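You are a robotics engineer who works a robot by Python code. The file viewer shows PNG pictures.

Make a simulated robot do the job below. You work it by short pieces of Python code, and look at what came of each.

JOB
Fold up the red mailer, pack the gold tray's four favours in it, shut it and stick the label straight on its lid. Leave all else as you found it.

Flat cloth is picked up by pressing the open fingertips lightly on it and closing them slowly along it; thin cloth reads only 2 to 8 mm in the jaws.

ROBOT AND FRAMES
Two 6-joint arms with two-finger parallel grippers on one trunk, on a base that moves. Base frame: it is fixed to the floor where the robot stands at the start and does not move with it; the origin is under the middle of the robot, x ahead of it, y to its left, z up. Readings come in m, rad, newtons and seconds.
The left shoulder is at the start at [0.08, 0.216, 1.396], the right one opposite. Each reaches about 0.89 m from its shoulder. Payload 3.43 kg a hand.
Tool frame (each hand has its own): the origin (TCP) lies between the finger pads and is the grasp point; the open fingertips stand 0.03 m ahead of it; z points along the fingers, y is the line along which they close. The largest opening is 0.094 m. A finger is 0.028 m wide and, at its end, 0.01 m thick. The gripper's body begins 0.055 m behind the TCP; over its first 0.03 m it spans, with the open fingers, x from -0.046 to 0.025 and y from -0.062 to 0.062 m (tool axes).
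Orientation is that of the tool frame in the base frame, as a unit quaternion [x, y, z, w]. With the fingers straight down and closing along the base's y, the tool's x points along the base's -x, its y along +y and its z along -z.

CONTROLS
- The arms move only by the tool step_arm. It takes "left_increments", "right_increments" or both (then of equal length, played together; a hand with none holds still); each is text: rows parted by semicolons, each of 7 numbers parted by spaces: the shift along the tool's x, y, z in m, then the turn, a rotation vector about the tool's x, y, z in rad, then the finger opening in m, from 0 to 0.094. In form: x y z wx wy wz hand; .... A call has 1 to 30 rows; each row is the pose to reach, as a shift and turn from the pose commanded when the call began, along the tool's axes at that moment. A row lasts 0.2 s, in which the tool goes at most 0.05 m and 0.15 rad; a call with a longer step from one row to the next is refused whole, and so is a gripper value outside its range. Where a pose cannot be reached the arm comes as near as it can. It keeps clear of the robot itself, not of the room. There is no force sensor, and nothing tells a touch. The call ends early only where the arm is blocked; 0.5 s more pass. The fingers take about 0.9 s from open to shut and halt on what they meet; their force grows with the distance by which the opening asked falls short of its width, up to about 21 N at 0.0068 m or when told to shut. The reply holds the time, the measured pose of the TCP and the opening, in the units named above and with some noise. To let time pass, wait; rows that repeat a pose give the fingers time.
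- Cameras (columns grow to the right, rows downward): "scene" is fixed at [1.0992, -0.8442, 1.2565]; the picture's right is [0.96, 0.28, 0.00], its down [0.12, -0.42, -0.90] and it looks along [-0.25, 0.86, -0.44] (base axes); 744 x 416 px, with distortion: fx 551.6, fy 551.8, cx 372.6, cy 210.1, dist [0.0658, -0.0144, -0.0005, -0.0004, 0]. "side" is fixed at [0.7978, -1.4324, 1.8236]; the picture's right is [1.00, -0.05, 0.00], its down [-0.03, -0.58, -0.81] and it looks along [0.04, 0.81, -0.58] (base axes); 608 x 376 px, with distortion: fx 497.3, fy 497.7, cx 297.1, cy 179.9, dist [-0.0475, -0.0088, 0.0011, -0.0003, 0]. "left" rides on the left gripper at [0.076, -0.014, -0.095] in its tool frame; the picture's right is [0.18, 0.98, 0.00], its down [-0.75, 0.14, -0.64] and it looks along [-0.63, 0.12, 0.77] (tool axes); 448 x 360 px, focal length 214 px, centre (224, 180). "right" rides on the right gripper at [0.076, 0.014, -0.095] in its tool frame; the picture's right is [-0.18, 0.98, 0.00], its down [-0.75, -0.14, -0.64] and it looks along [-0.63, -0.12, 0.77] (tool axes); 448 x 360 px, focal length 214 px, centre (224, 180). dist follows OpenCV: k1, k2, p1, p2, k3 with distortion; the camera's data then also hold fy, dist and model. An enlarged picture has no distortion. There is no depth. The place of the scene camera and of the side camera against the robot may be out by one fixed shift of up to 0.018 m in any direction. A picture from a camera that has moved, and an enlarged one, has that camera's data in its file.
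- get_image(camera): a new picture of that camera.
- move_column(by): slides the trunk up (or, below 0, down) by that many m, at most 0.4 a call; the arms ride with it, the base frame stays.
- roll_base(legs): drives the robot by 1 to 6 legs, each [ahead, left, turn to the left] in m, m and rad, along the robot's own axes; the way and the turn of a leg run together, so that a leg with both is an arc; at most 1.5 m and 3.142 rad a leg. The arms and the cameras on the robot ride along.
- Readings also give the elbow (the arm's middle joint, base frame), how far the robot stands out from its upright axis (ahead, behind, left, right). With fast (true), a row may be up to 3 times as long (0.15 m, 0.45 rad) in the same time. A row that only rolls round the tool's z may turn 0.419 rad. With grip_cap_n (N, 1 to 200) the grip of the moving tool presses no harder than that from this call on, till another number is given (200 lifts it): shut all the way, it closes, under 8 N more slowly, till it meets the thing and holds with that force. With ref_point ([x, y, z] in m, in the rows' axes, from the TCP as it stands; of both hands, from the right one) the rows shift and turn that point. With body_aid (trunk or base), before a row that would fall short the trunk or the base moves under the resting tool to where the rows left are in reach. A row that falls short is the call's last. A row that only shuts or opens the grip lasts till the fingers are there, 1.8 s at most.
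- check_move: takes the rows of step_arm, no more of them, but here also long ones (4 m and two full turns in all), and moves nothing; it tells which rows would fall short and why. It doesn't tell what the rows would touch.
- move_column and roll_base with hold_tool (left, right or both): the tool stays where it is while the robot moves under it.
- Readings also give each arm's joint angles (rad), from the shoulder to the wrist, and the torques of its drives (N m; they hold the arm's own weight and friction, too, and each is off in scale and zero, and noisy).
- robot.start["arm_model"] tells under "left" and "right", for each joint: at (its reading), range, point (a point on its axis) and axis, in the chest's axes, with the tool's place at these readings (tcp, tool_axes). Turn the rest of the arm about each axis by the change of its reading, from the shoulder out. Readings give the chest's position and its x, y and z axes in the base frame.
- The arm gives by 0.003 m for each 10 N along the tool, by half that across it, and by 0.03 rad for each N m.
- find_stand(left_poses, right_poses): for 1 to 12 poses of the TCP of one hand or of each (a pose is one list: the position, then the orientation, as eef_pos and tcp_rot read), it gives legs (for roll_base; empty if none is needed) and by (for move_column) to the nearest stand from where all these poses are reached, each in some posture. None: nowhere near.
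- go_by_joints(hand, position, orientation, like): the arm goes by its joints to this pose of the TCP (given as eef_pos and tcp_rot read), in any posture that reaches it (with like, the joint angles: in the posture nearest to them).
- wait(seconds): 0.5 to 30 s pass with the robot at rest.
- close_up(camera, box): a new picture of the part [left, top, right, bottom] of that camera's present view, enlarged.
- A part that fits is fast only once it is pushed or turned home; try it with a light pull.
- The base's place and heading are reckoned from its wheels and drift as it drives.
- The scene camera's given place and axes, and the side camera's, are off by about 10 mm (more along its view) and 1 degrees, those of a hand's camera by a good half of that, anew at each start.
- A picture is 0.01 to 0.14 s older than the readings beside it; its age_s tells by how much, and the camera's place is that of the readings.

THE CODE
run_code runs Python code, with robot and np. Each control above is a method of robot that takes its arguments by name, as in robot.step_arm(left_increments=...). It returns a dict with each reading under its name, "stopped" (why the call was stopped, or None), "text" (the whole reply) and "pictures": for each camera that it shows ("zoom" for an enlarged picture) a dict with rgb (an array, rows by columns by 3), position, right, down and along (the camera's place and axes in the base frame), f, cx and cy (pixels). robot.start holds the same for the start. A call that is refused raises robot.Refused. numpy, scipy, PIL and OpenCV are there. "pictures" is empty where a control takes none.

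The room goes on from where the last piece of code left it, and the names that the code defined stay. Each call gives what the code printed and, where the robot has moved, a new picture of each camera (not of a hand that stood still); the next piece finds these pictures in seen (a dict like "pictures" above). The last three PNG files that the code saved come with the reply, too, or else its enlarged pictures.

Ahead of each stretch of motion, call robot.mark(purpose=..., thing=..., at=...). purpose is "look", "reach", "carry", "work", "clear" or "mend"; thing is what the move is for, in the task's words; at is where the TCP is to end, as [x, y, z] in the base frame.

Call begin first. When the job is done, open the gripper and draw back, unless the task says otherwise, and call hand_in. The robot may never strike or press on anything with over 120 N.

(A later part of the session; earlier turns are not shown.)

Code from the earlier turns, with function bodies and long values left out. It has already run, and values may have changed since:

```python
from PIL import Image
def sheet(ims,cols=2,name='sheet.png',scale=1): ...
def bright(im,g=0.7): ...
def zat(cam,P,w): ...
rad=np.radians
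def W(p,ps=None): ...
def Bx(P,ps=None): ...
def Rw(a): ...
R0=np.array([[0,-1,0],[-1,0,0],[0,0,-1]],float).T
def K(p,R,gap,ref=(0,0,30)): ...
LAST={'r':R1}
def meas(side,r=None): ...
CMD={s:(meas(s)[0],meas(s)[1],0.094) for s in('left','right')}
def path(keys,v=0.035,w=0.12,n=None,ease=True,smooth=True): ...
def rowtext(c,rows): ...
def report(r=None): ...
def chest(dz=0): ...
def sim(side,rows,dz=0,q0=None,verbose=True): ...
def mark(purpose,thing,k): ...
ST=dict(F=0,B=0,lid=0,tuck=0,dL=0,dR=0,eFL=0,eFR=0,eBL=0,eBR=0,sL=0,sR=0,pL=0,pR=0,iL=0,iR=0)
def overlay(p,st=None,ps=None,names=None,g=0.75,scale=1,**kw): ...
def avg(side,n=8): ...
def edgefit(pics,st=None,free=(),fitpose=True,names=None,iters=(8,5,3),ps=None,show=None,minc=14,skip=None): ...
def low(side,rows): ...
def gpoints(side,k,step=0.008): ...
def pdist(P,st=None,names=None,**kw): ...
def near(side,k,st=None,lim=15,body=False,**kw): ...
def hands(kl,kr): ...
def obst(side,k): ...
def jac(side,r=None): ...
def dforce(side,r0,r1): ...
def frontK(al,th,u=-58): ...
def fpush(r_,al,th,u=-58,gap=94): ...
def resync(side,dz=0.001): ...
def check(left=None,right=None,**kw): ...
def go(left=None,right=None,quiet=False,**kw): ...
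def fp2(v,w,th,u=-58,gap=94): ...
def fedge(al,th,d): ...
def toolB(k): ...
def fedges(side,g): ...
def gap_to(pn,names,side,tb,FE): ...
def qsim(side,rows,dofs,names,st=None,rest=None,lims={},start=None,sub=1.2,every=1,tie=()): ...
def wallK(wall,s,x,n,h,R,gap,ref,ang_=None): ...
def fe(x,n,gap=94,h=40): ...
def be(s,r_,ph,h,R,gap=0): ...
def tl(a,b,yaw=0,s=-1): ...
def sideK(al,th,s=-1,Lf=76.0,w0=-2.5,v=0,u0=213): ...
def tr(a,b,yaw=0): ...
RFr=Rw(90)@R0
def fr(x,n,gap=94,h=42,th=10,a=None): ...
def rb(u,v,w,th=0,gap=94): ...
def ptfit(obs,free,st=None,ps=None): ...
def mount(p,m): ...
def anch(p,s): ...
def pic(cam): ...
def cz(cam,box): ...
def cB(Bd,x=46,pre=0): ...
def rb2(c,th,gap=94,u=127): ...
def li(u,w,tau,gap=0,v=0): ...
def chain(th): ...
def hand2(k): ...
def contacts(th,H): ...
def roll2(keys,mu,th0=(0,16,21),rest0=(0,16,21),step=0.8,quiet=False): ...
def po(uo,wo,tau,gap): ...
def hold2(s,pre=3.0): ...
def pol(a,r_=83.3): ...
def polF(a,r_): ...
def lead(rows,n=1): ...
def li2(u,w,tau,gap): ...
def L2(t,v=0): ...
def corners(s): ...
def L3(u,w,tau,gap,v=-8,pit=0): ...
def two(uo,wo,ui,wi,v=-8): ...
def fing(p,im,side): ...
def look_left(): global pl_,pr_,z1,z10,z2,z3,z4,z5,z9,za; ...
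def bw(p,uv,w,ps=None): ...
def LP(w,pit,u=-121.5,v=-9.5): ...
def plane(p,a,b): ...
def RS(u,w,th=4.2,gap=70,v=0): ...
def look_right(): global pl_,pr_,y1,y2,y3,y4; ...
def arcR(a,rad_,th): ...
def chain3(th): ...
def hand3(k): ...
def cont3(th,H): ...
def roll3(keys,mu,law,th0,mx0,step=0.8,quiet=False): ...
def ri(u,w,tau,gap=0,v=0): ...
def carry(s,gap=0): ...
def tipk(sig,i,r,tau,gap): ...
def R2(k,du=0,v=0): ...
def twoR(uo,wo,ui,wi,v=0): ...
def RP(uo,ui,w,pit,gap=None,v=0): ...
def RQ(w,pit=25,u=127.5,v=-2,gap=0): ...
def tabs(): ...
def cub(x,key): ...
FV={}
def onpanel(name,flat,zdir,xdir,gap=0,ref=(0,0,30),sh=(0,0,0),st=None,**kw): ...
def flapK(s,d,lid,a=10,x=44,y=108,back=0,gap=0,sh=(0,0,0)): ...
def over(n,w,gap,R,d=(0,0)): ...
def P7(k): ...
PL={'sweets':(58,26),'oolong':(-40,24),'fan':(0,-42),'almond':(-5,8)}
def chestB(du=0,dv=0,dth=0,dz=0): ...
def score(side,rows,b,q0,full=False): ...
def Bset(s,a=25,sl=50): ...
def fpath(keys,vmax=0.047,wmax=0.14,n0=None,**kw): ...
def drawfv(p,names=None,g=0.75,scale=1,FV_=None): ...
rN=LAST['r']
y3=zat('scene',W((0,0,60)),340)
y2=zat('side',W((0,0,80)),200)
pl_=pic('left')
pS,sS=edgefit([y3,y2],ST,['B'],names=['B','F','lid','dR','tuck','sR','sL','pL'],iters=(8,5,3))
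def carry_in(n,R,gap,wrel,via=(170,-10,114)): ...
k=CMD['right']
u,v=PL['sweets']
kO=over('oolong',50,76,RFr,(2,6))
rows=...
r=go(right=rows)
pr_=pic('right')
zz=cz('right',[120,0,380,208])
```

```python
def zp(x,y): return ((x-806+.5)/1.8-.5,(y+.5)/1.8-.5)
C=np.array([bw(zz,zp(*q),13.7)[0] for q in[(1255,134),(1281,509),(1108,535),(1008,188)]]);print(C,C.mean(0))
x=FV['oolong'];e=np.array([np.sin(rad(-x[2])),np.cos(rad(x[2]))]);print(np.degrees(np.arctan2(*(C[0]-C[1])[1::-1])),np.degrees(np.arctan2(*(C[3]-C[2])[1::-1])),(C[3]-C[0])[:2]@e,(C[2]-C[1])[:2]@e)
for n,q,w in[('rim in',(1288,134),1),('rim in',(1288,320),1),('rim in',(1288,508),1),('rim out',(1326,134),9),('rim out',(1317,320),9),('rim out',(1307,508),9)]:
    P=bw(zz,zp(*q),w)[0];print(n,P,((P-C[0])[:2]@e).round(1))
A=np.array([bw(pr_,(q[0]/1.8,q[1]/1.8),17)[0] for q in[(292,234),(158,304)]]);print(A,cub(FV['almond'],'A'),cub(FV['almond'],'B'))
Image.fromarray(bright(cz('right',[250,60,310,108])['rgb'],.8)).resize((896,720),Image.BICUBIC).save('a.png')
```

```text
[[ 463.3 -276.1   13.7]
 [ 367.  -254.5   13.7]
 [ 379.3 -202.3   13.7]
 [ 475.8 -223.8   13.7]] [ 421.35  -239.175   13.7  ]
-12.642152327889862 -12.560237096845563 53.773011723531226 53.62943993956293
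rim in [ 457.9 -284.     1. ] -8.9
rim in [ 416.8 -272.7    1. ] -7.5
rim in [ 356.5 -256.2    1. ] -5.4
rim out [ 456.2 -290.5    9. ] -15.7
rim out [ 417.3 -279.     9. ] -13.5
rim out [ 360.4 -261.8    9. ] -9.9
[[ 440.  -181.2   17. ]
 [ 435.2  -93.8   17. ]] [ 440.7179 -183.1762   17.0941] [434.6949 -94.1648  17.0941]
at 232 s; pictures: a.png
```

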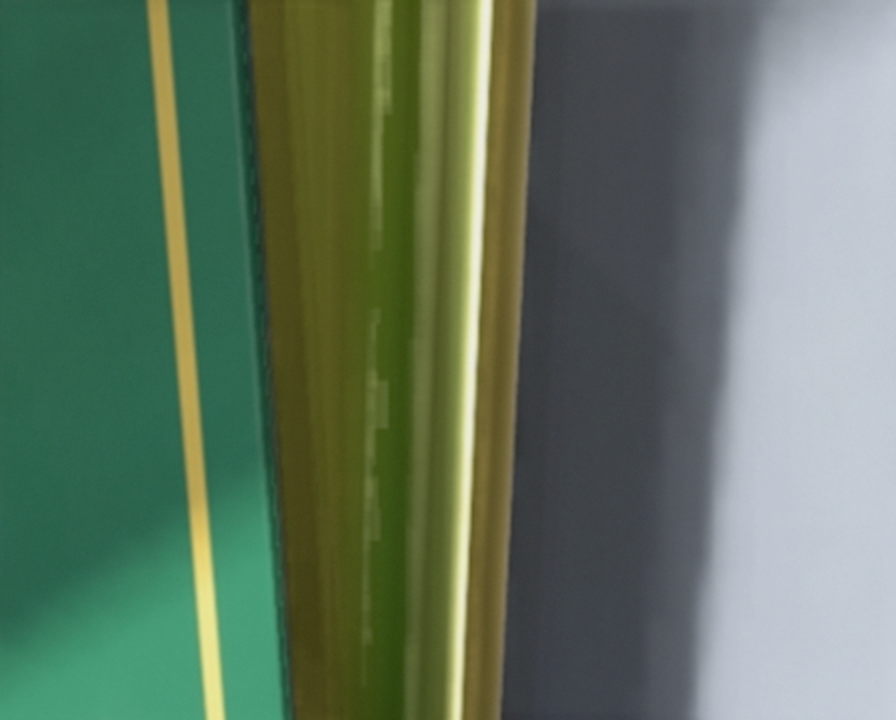

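```python
FV['oolong'][:3]=[421.35,-239.2,-12.6];x=FV['oolong'];e=np.array([np.sin(rad(-x[2])),np.cos(rad(x[2]))])
def oo(off,w,gap=62,g=None,corr=np.zeros(3)):
    c=x[:2]+e*(-26.9+off+gap/2);return K(np.array([c[0],c[1],w])-corr,Rw(x[2])@RFr,gap if g is None else g)
k=oo(-2.5,17,corr=np.array([1.5,0.5,0.5]))
mark('reach','oolong',oo(6,3.5))
r=go(right=[(a[0],a[1],0.062) for a in path([CMD['right'],k],n=3)])
m=meas('right');tip=Bx(m[0]+m[1]@[0,0,0.03]);ct=Bx(k[0]+k[1]@[0,0,0.03]);off=tip-ct
print('front pad offset',((tip[:2]-x[:2])@e+26.9-m[2]*500).round(1),off.round(1))
zz=cz('right',[150,40,350,200]);sheet([drawfv(zz,['oolong'],scale=1.8)],1,'b.png')
```

```text
left tip [-179.5  -28.6  160.7] meas-cmd [0.4 0.1 0.1] rot [0. 0. 0.] gap 29.6 tq [-1.33, 8.3, 0.44, 5.47, 0.29, 0.08, -0.24]
right tip [ 421.3 -236.3   16.2] meas-cmd [ 1.   1.7 -0.3] rot [ 0.3 -0.2 -0.2] gap 62.2 tq [0.14, 6.0, 0.89, 5.65, -0.09, 0.13, 0.08]
t 232.5 chest [0.3922, -0.3482, 1.4949] stopped None {}
front pad offset -1.4 [ 1.1  1.9 -0.3]
at 232 s; pictures: scene, right, side, b.png
```

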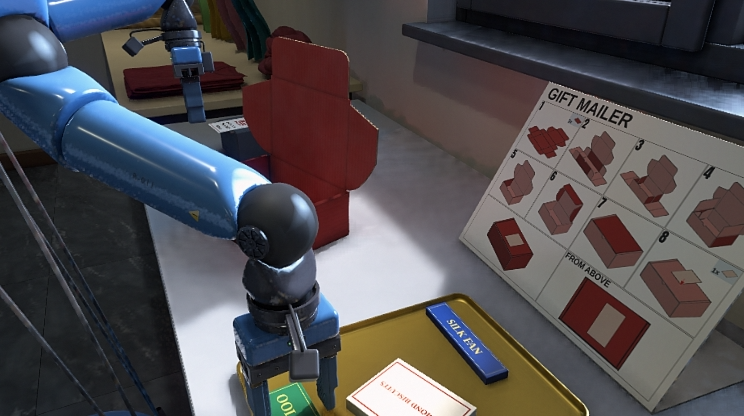

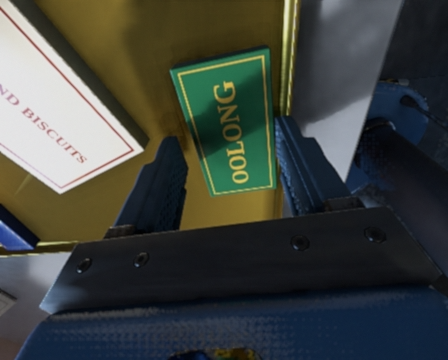

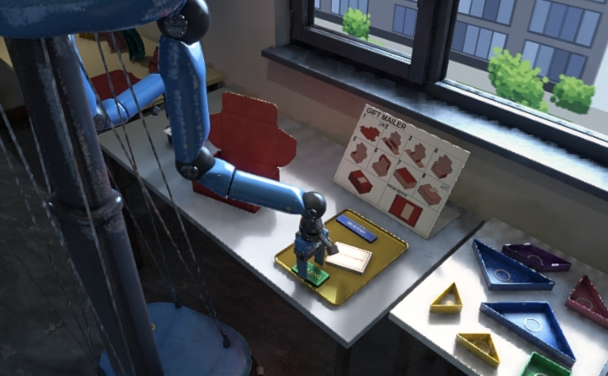

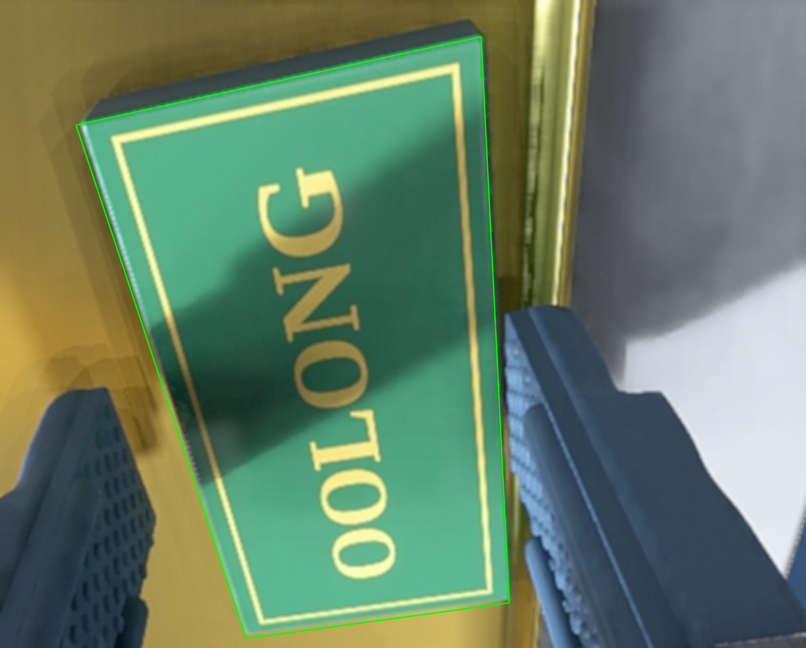

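```python
cr=off.copy()
rows=[oo(-2.6,13,corr=cr),oo(-2.4,9,corr=cr),oo(1,7.5,corr=cr),oo(5,4.5,corr=cr),oo(6,3,corr=cr)]
r=go(right=rows);print(dforce('right',rN,r))
k=rows[-1];r=go(right=[(k[0],k[1],0.048)])
zz=cz('right',[150,40,350,200])
```

```text
left tip [-181.2  -29.3  160.3] meas-cmd [-1.4 -0.6 -0.3] rot [ 0.1 -0.1  0. ] gap 29.6 tq [-1.52, 8.02, 0.28, 5.12, 0.29, 0.03, -0.25]
right tip [ 422.5 -235.2    9. ] meas-cmd [ 0.2 -3.5  5.7] rot [-1.   0.2 -0.1] gap 63.9 tq [-1.03, 7.58, 1.05, 4.35, 1.21, 1.45, -0.05]
t 233.7 chest [0.3904, -0.3476, 1.4972] stopped None {}
[  3.1   6.9 -12.4]
left tip [-181.1  -29.1  160.4] meas-cmd [-1.3 -0.4 -0.2] rot [ 0.1 -0.1  0. ] gap 29.6 tq [-1.37, 8.24, 0.15, 5.43, 0.29, 0.02, -0.25]
right tip [ 423.  -234.    10.1] meas-cmd [ 0.6 -2.3  6.8] rot [-0.9  0.1 -0.2] gap 54.7 tq [-0.63, 5.36, 0.99, 4.08, 1.38, 1.31, 0.02]
t 234.2 chest [0.3908, -0.3476, 1.4971] stopped None {}
at 234 s; pictures: scene, right, side, 895_zoom.png
```

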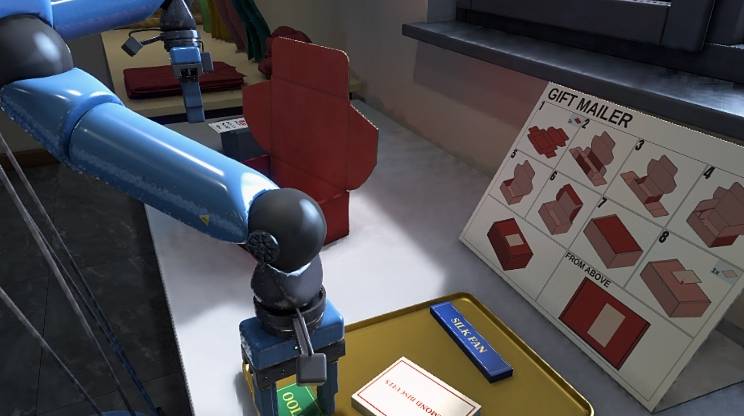

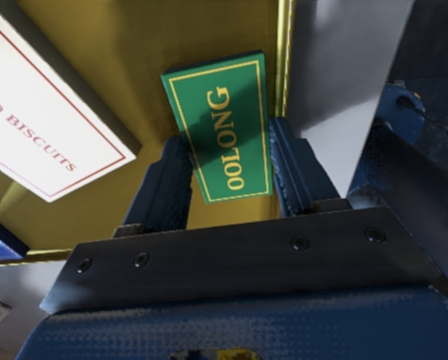

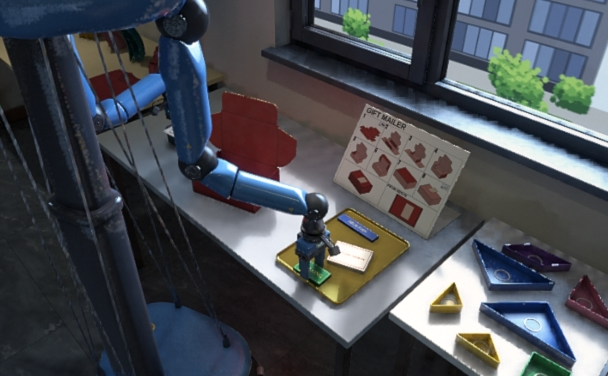

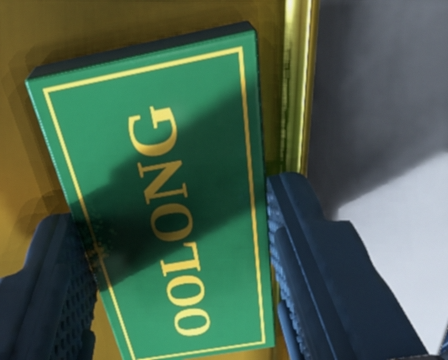

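```python
m=meas('right');tip=Bx(m[0]+m[1]@[0,0,0.03])
def ok_(d,w,g): c=tip[:2]+e*d;return K(np.array([c[0],c[1],w])-cr,Rw(x[2])@RFr,g)
rows=[ok_(0,8,48),ok_(1,12,48),ok_(5,12,48),ok_(9,11,48),ok_(9,10.3,48),ok_(9,10.3,60),ok_(9,6,60),ok_(9,3,60),ok_(9,3,60),ok_(9,3,48)]
mark('mend','oolong',rows[-1])
r=go(right=rows);print(dforce('right',rN,r))
zz=cz('right',[150,40,350,200])
```

```text
left tip [-179.1  -28.3  159.6] meas-cmd [ 0.8  0.5 -1. ] rot [0. 0. 0.] gap 29.6 tq [-1.17, 8.23, 0.31, 5.2, 0.29, 0.06, -0.28]
right tip [ 424.5 -227.     4.7] meas-cmd [0.5 0.  1.4] rot [ 0.2 -0.2 -0.2] gap 54.1 tq [-0.16, 7.13, 0.9, 5.13, 0.02, 0.13, 0.07]
t 237.5 chest [0.3932, -0.3463, 1.4964] stopped None {}
[ 0.2  0.7 -2.8]
at 238 s; pictures: scene, right, side, 899_zoom.png
```

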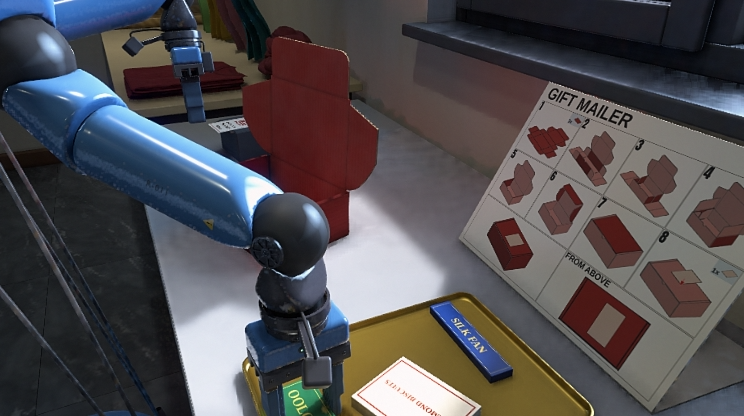

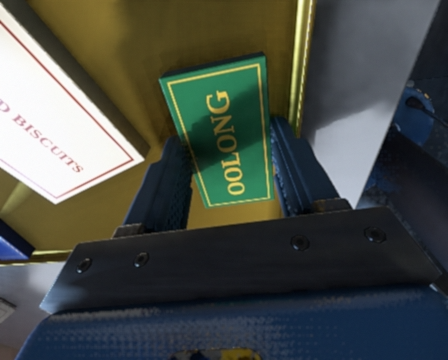

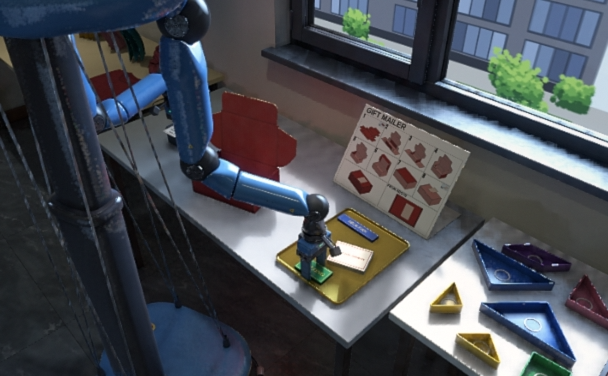

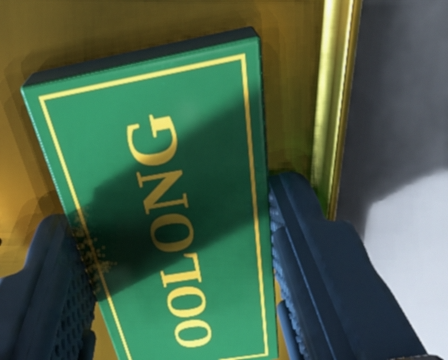

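```python
import inspect
rows=carry_in('oolong',RFr,48,5.5)
for k in rows: print(Bx(k[0]+k[1]@[0,0,.03]).round(0),near('right',k,lim=15),hands(CMD['left'],k))
print(check(None,rows))
a=pic('scene');b=pic('right')
sheet([bright(a['rgb'],.75),bright(b['rgb'],.75)],2,'s.png',scale=1.3)
```

```text
[ 424. -227.   28.] {} 563
[ 423. -226.   46.] {} 560
[ 412. -214.   62.] {} 544
[ 390. -192.   77.] {} 516
[ 362. -162.   89.] {} 479
[ 332. -132.   98.] {} 442
[ 304. -107.  103.] {} 410
[274. -81. 107.] {} 376
[241. -55. 111.] {} 341
[208. -31. 113.] {} 306
[174. -12. 114.] {} 272
[138.   1. 114.] {} 236
[ 97.   9. 114.] {} 195
[ 55.  13. 113.] {} 154
[ 18.  16. 113.] {} 117
[-13.  20. 112.] {} 87
[-36.  24.  94.] {} 69
[-39.  24.  68.] {} 71
[-40.  24.  42.] {} 71
[-40.  24.  17.] {'lid': 14} 70
[-40.  24.   9.] {'base': 9, 'lid': 13} 70
[-40.  24.   5.] {'base': 5, 'lid': 13} 70
True
at 238 s; pictures: scene, side, s.png
```

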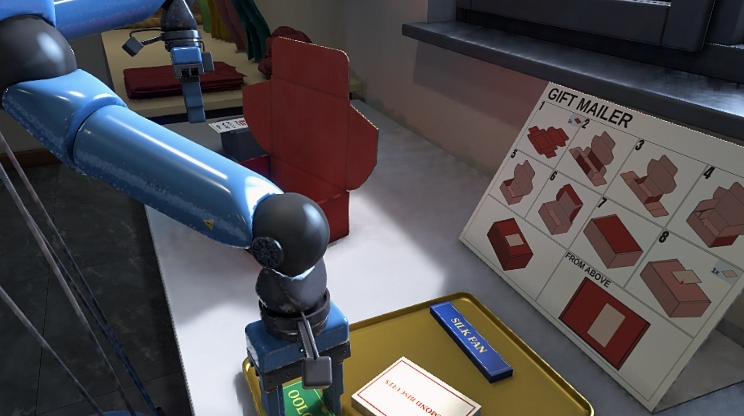

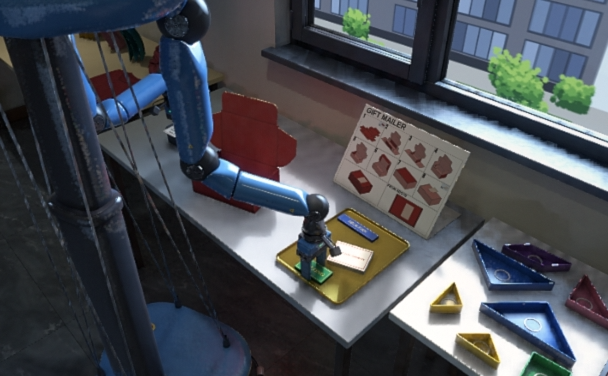

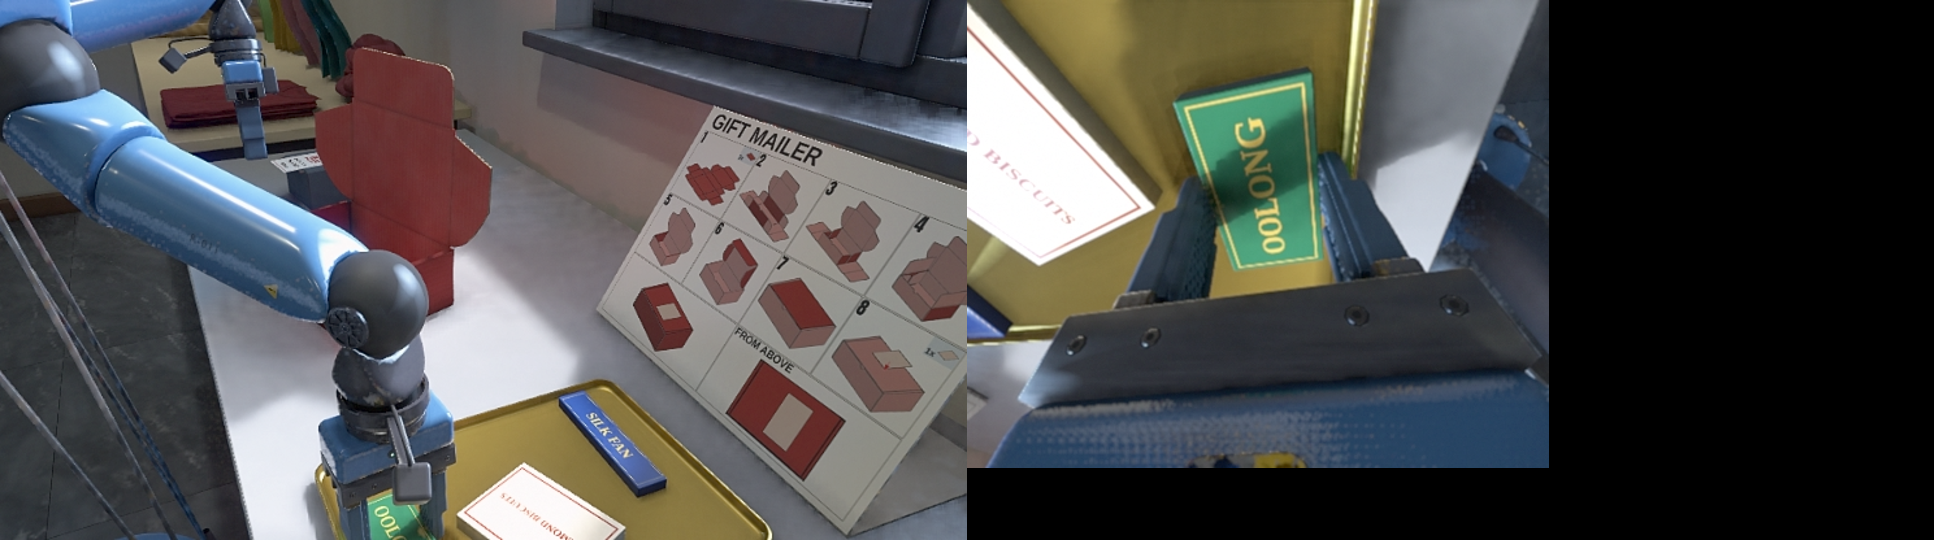

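```python
rows=carry_in('oolong',RFr,48,4.8)
mark('carry','oolong favour',rows[-1])
r=go(right=rows)
b=pic('right');a=pic('left')
sheet([overlay(b,names=['base'],scale=2),overlay(a,names=['base'],scale=2)],2,'s.png')
```

```text
left tip [-179.2  -28.2  159.5] meas-cmd [ 0.6  0.5 -1.1] rot [0. 0. 0.] gap 29.6 tq [-0.96, 8.21, 0.11, 5.25, 0.34, 0.02, -0.26]
right tip [ 372.8 -174.1   85. ] meas-cmd [ 412.8 -198.1   80.2] rot [-0.   0.1 -9.6] gap 54.0 tq [0.32, 5.91, 0.66, 5.8, 0.03, 0.09, 0.04]
t 239.0 chest [0.3932, -0.3462, 1.4964] stopped None {}
!!! time_s: 239.0
left_eef_pos: [0.4885, 0.0755, 0.9513]
left_tcp_rot: [-0.325, 0.938, -0.114, 0.04]
left_finger_gap: 0.0296
left_joint angles: [-0.148, 0.012, 0.0, 1.73, 0.241, -1.798, -0.211]
left_joint torques: [-0.96, 8.21, 0.11, 5.25, 0.34, 0.02, -0.26]
left_elbow: [0.2627, -0.1411, 1.1341]
right_eef_pos: [0.8892, -0.3413, 0.8777]
right_tcp_rot: [0.937, -0.349, -0.001, 0.0]
right_finger_gap: 0.054
right_joint angles: [0.937, -0.225, 0.0, 1.754, 0.0, -1.531, -2.288]
right_joint torques: [0.32, 5.91, 0.66, 5.8, 0.03, 0.09, 0.04]
right_elbow: [0.5764, -0.384, 1.1361]
right hand out of reach, approached as far as the arm can: row 5 (row 5: the arm would meet the robot's body; short by 0.018 m and 0.0 rad)
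right joints allow a turn about the tool's z of: [0.0, -0.698]
trunk travel left (down, up): [-0.827, 0.013]
robot x, y, heading: [0.3935, -0.3484, 1.078]
stands out: [0.485, 0.351, 0.354, 0.533]
chest position: [0.3932, -0.3462, 1.4964]
chest axes: [[0.4738, 0.8807, -0.0002], [-0.8807, 0.4738, 0.0], [0.0001, 0.0002, 1.0]]
Traceback (most recent call last):
  File "code171", line 3, in <module>
    r=go(right=rows)
  File "code50", line 15, in go
    if 'out of reach' in r['text'] or r['stopped']: print('!!!',r['text']);raise RuntimeError('fell short')
                                                                           ^^^^^^^^^^^^^^^^^^^^^^^^^^^^^^^^
RuntimeError: fell short
at 239 s; pictures: scene, right, side
```

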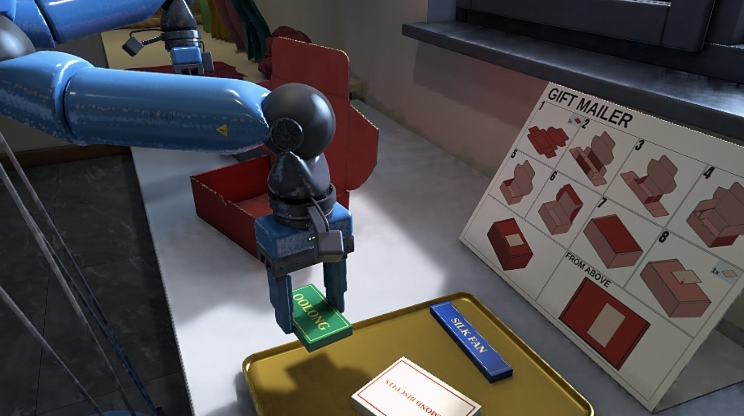

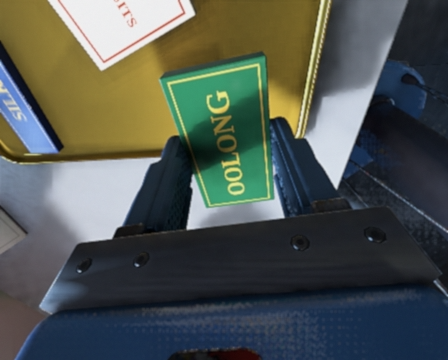

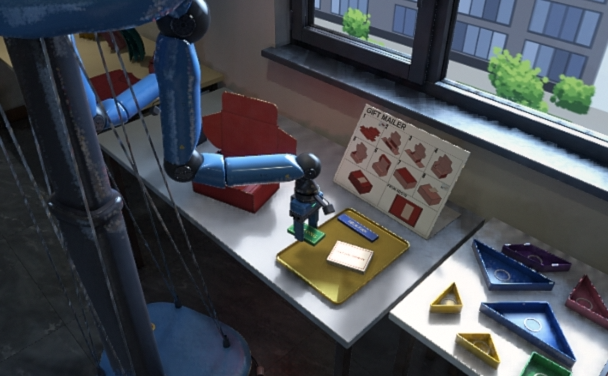

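```python
resync('right',0)
print(Bx(CMD['right'][0]+CMD['right'][1]@[0,0,.03]),CMD['right'][2])
print(robot.start['arm_model']['right'])
```

```text
[ 372.7664 -174.0877   85.0001] 0.048
{'at': [0.17593, 0.44611, 0.0, 1.40255, 0.0, -1.84865, -0.17593], 'range': [[-1.8675, 1.8675], [-1.15192, 2.16421], [0.0, 0.0], [0.03491, 2.56563], [-2.86234, 2.86234], [-2.00713, 2.00713], [-3.00197, 3.00197]], 'point': [[0.0796, -0.2156, 0.1021], [0.0796, -0.2156, 0.0002], [0.1258, -0.2238, -0.0978], [0.2665, -0.2489, -0.3107], [0.3728, -0.2677, -0.3184], [0.5772, -0.3041, -0.2591], [0.5772, -0.3041, -0.3291]], 'axis': [[0.0003, 0.0, -1.0], [-0.1751, -0.9846, 0.0], [0.0, 0.0, 0.0], [-0.1751, -0.9846, 0.0], [0.9467, -0.1684, 0.2746], [-0.1751, -0.9846, 0.0], [0.0004, -0.0001, -1.0]], 'slides': [False, False, False, False, False, False, False], 'tcp': [0.5773, -0.3041, -0.4641], 'tool_axes': [[-1.0, 0.0, -0.0004], [0.0, 1.0, -0.0001], [0.0004, -0.0001, -1.0]]}
at 239 s; pictures: none, as the robot has not moved
```

```python
def show(side,rows,dz=0,q0=None):
    o=sim(side,rows,dz,q0);c,A=chest(dz);cb=Bx(c)
    for x in o:
        k=x['pose'];print(Bx(k[0]+k[1]@[0,0,.03]).round(0),x['q'].round(2),'el',round(np.hypot(*(x['elbow']-cb)[:2])),'wr',round(np.hypot(*(x['wrist']-cb)[:2])),'e',round(x['e'],4))
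    return o
_=show('right',[CMD['right']]+rows[4:])
print(Bx(chest(0)[0]))
print(robot.check_move(right_increments=rowtext(CMD['right'],rows[4:]))['text'])
```

```text
right 19 rows maxerr 0.0000 minmargin 0.39 maxdq 0.16 lowest elbow [ 162. -347.  370.] q end [-0.45  0.3   0.    0.86  0.   -1.17 -1.07]
[ 373. -174.   85.] [ 0.94 -0.22  0.    1.75  0.   -1.52 -2.29] el 188 wr 497 e 0.0
[ 362. -162.   89.] [ 0.88 -0.23  0.    1.76  0.   -1.54 -2.24] el 187 wr 493 e 0.0
[ 331. -132.   98.] [ 0.72 -0.23  0.    1.79  0.   -1.56 -2.1 ] el 191 wr 486 e 0.0
[ 304. -107.  103.] [ 0.59 -0.22  0.    1.8   0.   -1.58 -1.99] el 198 wr 482 e 0.0
[273. -81. 107.] [ 0.45 -0.19  0.    1.79  0.   -1.6  -1.87] el 208 wr 479 e 0.0
[241. -55. 111.] [ 0.32 -0.15  0.    1.76  0.   -1.61 -1.76] el 219 wr 479 e 0.0
[207. -31. 113.] [ 0.19 -0.11  0.    1.73  0.   -1.62 -1.66] el 229 wr 479 e 0.0
[174. -12. 114.] [ 0.09 -0.06  0.    1.68  0.   -1.62 -1.57] el 236 wr 479 e 0.0
[137.   1. 114.] [-0.02 -0.02  0.    1.64  0.   -1.62 -1.47] el 241 wr 475 e 0.0
[ 96.   9. 114.] [-0.13  0.01  0.    1.6   0.   -1.61 -1.37] el 242 wr 468 e 0.0
[ 55.  13. 113.] [-0.24  0.05  0.    1.56  0.   -1.61 -1.26] el 243 wr 461 e 0.0
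[ 17.  16. 113.] [-0.33  0.09  0.    1.5   0.   -1.6  -1.18] el 242 wr 457 e 0.0
[-13.  20. 112.] [-0.4   0.14  0.    1.45  0.   -1.58 -1.12] el 242 wr 457 e 0.0
[-37.  24.  94.] [-0.44  0.19  0.    1.32  0.   -1.51 -1.08] el 244 wr 460 e 0.0
[-39.  24.  67.] [-0.45  0.21  0.    1.21  0.   -1.42 -1.07] el 246 wr 460 e 0.0
[-40.  24.  41.] [-0.45  0.24  0.    1.08  0.   -1.32 -1.07] el 250 wr 460 e 0.0
[-40.  24.  17.] [-0.45  0.28  0.    0.94  0.   -1.22 -1.07] el 255 wr 460 e 0.0
[-40.  24.   9.] [-0.45  0.29  0.    0.89  0.   -1.18 -1.07] el 258 wr 460 e 0.0
[-40.  24.   5.] [-0.45  0.3   0.    0.86  0.   -1.17 -1.07] el 259 wr 460 e 0.0
[ -48.6107 -435.6708  733.7   ]
every row is in reach
at 239 s; pictures: scene, side
```

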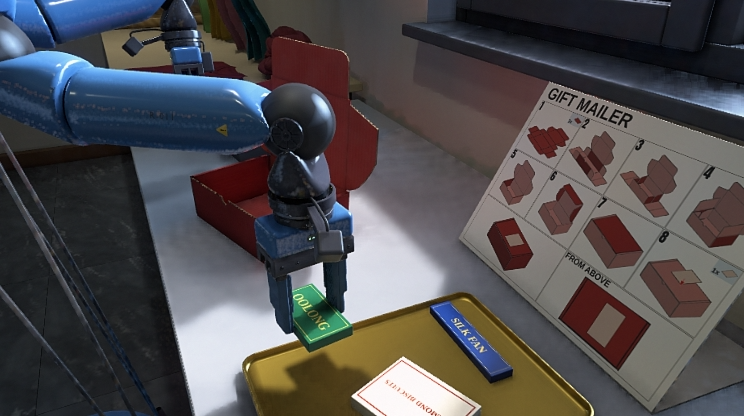

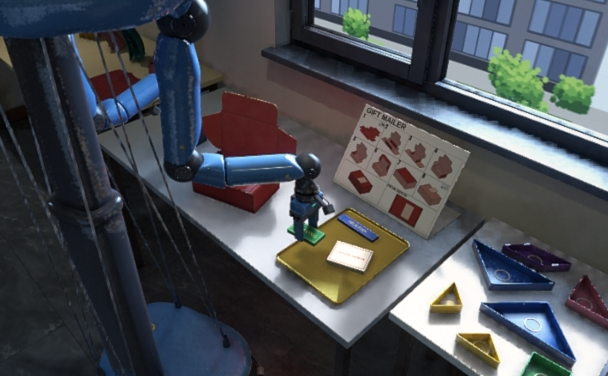

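```python
def elb(side,rows):
    o=sim(side,rows,verbose=False);cb=Bx(chest(0)[0])
    return [round(np.hypot(*(x['elbow']-cb)[:2])) for x in o],[round(np.hypot(*(x['wrist']-cb)[:2])) for x in o]
c=CMD['right'];R=RFr;g=48
keys=[c,K((362,-115,95),Rw(-8)@R,g),K((290,-45,108),Rw(-4)@R,g),K((160,5,114),Rw(-1)@R,g),K((-18,21,112),R,g),K((-38,24,88),R,g),K((-40,24,17),R,g)]
rows=fpath(keys,vmax=0.044)+[K((-40,24,8.8),R,g),K((-40,24,4.8),R,g)]
e=elb('right',rows);print(e)
cl=[near('right',k,lim=12) for k in rows];print(cl)
assert min(e[0])>=189
mark('carry','oolong favour',rows[-1])
r=go(right=rows)
b=pic('right');a=pic('left')
sheet([overlay(b,names=['base'],scale=2),overlay(a,names=['base'],scale=2)],2,'s.png')
```

```text
([202, 215, 223, 228, 234, 238, 241, 242, 244, 244, 244, 243, 243, 244, 246, 250, 255, 258, 259], [509, 519, 522, 521, 518, 514, 505, 495, 485, 475, 466, 459, 457, 459, 460, 460, 460, 460, 460])
[{}, {}, {}, {}, {}, {}, {}, {}, {}, {}, {}, {}, {}, {}, {}, {}, {}, {'base': 9}, {'base': 5}]
left tip [-179.2  -28.8  159.7] meas-cmd [ 0.6 -0.1 -0.9] rot [0. 0. 0.] gap 29.6 tq [-1.33, 8.35, 0.46, 5.02, 0.28, 0.04, -0.22]
right tip [-36.3  25.2   3.3] meas-cmd [ 3.6  1.2 -1.5] rot [ 0.1 -0.2  0.2] gap 54.0 tq [0.21, 14.72, 0.8, 4.23, -0.09, -0.16, 0.07]
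t 243.1 chest [0.3934, -0.3489, 1.4966] stopped None {}
at 243 s; pictures: scene, right, side, s.png
```

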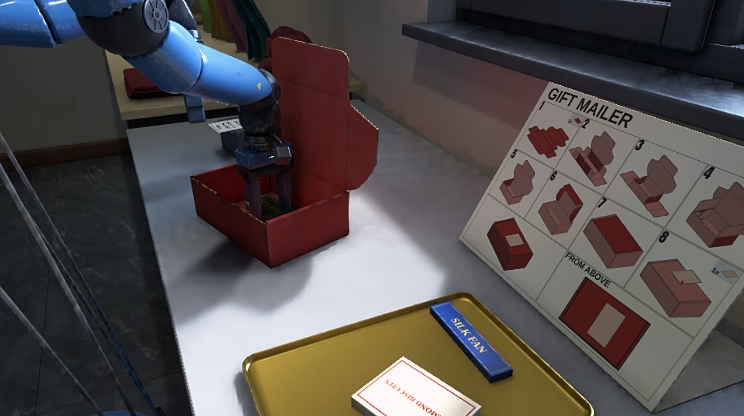

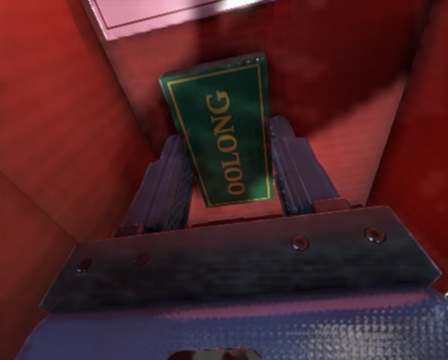

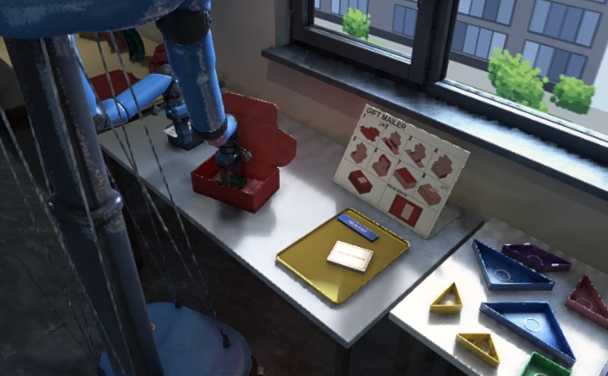

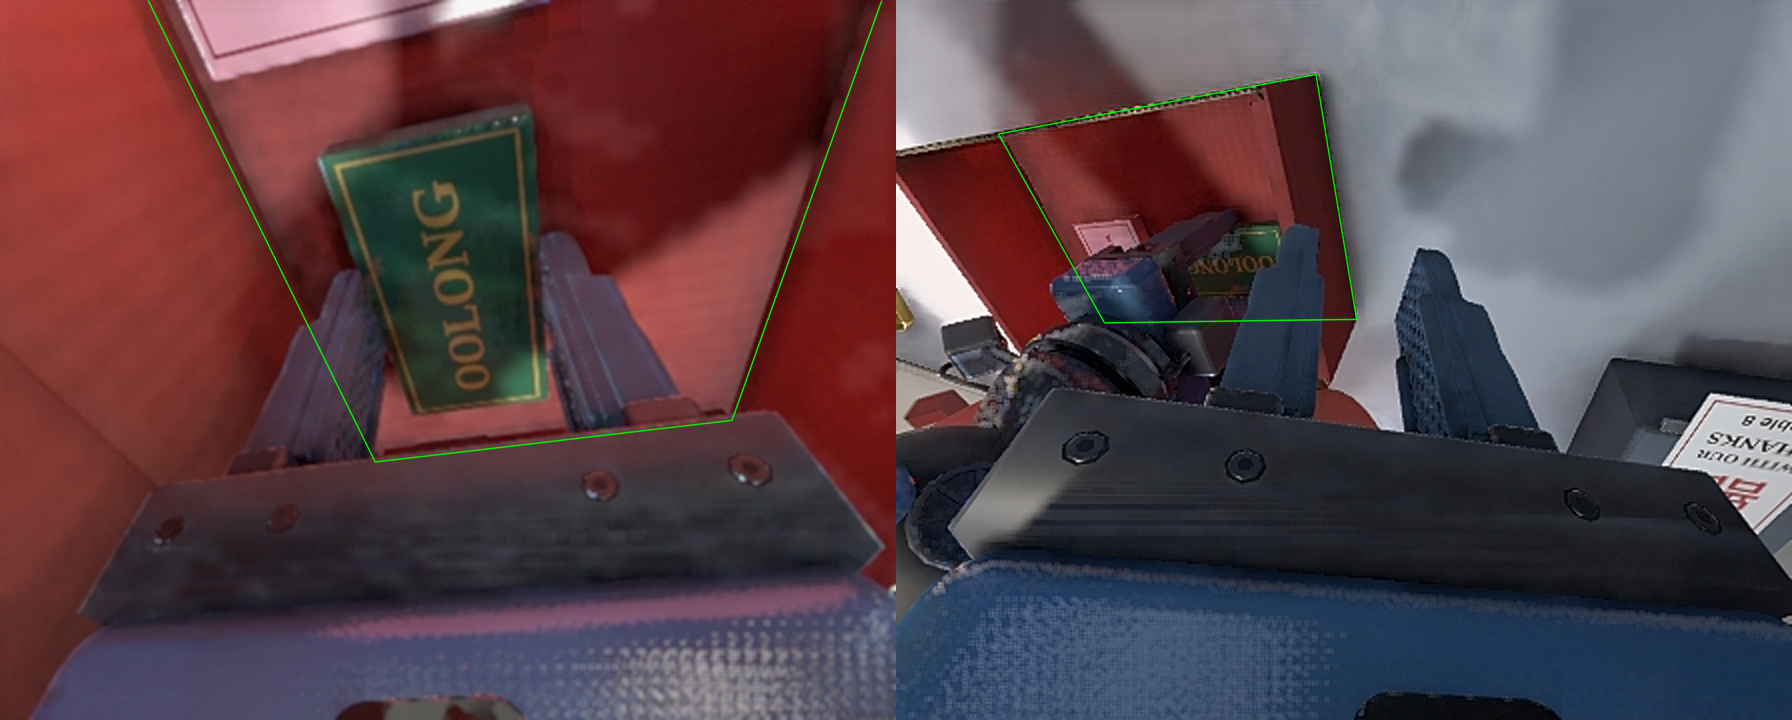

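```python
a=cz('scene',[330,270,570,404]);b=zat('side',W((470,-60,10)),150)
print(a['rgb'].shape,b['rgb'].shape)
Image.fromarray(drawfv(a,['fan','almond'],scale=2)).save('a.png');Image.fromarray(drawfv(b,['fan','almond'],scale=2)).save('b.png')
ZA,ZB=a,b
```

```text
(417, 744, 3) (378, 608, 3)
at 243 s; pictures: a.png, b.png
```

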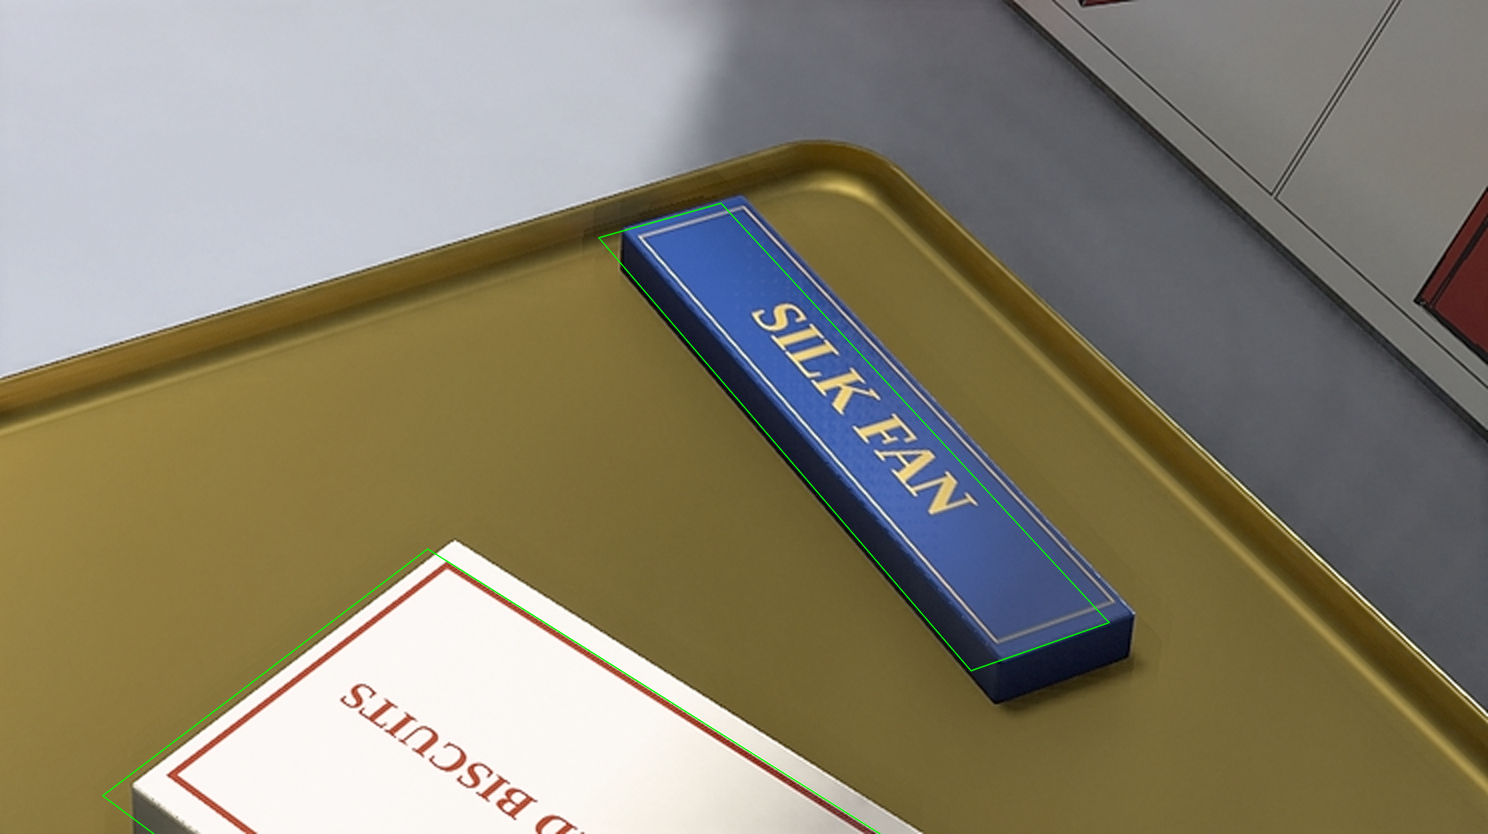

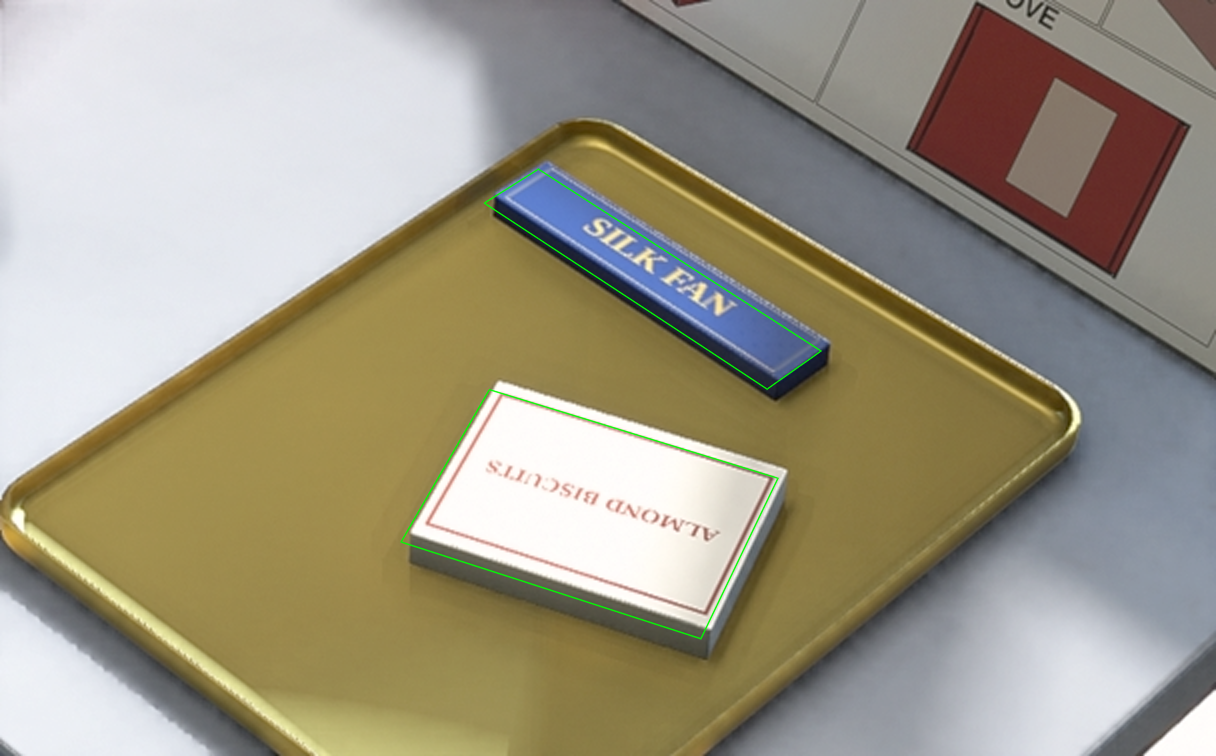

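```python
def h2(uv,s=2): return ((uv[0]+.5)/s-.5,(uv[1]+.5)/s-.5)
fa=[bw(ZA,h2(x),11.7) for x in[(623,230),(742,196),(1134,613),(996,661)]]
fb=[bw(ZB,h2(x),11.7) for x in[(494,197),(547,163),(829,343),(776,381)]]
al=[bw(ZB,h2(x),17) for x in[(497,381),(788,469),(711,629),(410,534)]]
al2=[bw(ZA,h2(x),17) for x in[(455,541),(133,786)]]
for x in(fa,fb,al,al2): print(np.array(x),np.mean(x,0))
print([cub(FV['fan'],k).round(1) for k in 'ABCD']);print([cub(FV['almond'],k).round(1) for k in 'ABCD'])
```

```text
[[[386.1  16.7  11.7]]

 [[396.1  46.4  11.7]]

 [[537.4  -1.6  11.7]]

 [[527.1 -31.9  11.7]]] [[461.675   7.4    11.7  ]]
[[[386.2  15.8  11.7]]

 [[396.1  45.9  11.7]]

 [[536.8  -1.7  11.7]]

 [[526.8 -31.8  11.7]]] [[461.475   7.05   11.7  ]]
[[[ 435.4  -88.4   17. ]]

 [[ 550.2  -80.2   17. ]]

 [[ 556.2 -169.4   17. ]]

 [[ 442.  -178.    17. ]]] [[ 495.95 -129.     17.  ]]
[[[ 436.9  -88.5   17. ]]

 [[ 442.7 -177.6   17. ]]] [[ 439.8  -133.05   17.  ]]
[array([384.1,  10.7,  11.7]), array([394.4,  40.8,  11.7]), array([535.6,  -7.3,  11.7]), array([525.3, -37.4,  11.7])]
[array([ 440.7, -183.2,   17.1]), array([434.7, -94.2,  17.1]), array([548.6, -86.5,  17.1]), array([ 554.6, -175.5,   17.1])]
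at 243 s; pictures: none, as the robot has not moved
```

```python
FV['fan'][:2]=[461.6,7.2];FV['almond'][:3]=[496.2,-129.0,4.1]
c=CMD['right'];R=RFr
op=[(c[0],c[1],0.064)]
keys=[op[0],K((-39,23,60),R,64),K((-15,18,108),R,62),K((160,0,114),Rw(-5)@R,58),K((380,2,95),Rw(-16)@R,54),over('fan',40,54,R)]
rows=fpath(keys,vmax=0.046)
e=elb('right',rows);print(e,len(rows));print([near('right',k,lim=12) for k in op+rows])
assert min(e[0])>=195
mark('clear','oolong favour',rows[3])
r=go(right=op+rows[:4])
mark('reach','silk fan favour',rows[-1])
r=go(right=rows[4:])
b=pic('right');PB=b
Image.fromarray(fing(b,drawfv(b,['fan','almond'],scale=1),'right') if False else drawfv(b,['fan','almond'],scale=3)).save('a.png')
```

```text
([254, 249, 245, 242, 242, 242, 241, 241, 243, 248, 257, 270, 287, 305, 325, 346, 370, 394], [462, 461, 460, 457, 456, 457, 464, 476, 491, 511, 533, 557, 582, 605, 626, 645, 662, 676]) 18
[{'base': 5}, {}, {}, {}, {}, {}, {}, {}, {}, {}, {}, {}, {}, {}, {}, {}, {}, {}, {}]
left tip [-179.5  -28.   159.4] meas-cmd [ 0.3  0.8 -1.2] rot [0. 0. 0.] gap 29.6 tq [-1.18, 8.34, 0.12, 4.96, 0.34, 0.04, -0.22]
right tip [-12.1  19.  105.4] meas-cmd [ 1.6  1.1 -2.8] rot [ 0.1 -0.3  0.1] gap 62.2 tq [0.03, 13.18, 0.92, 5.92, -0.01, 0.13, 0.11]
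t 245.2 chest [0.3931, -0.3476, 1.4951] stopped None {}
left tip [-179.5  -28.6  159.6] meas-cmd [ 0.4  0.1 -1. ] rot [0. 0. 0.] gap 29.6 tq [-1.28, 8.53, 0.51, 5.16, 0.34, 0.01, -0.31]
right tip [464.1   8.4  41.2] meas-cmd [2.4 1.4 1.2] rot [-0.2 -0.3  0. ] gap 54.0 tq [0.02, 18.75, 0.71, 5.46, -0.09, 0.13, 0.1]
t 248.7 chest [0.3916, -0.3488, 1.4958] stopped None {}
at 249 s; pictures: scene, right, side, a.png
```

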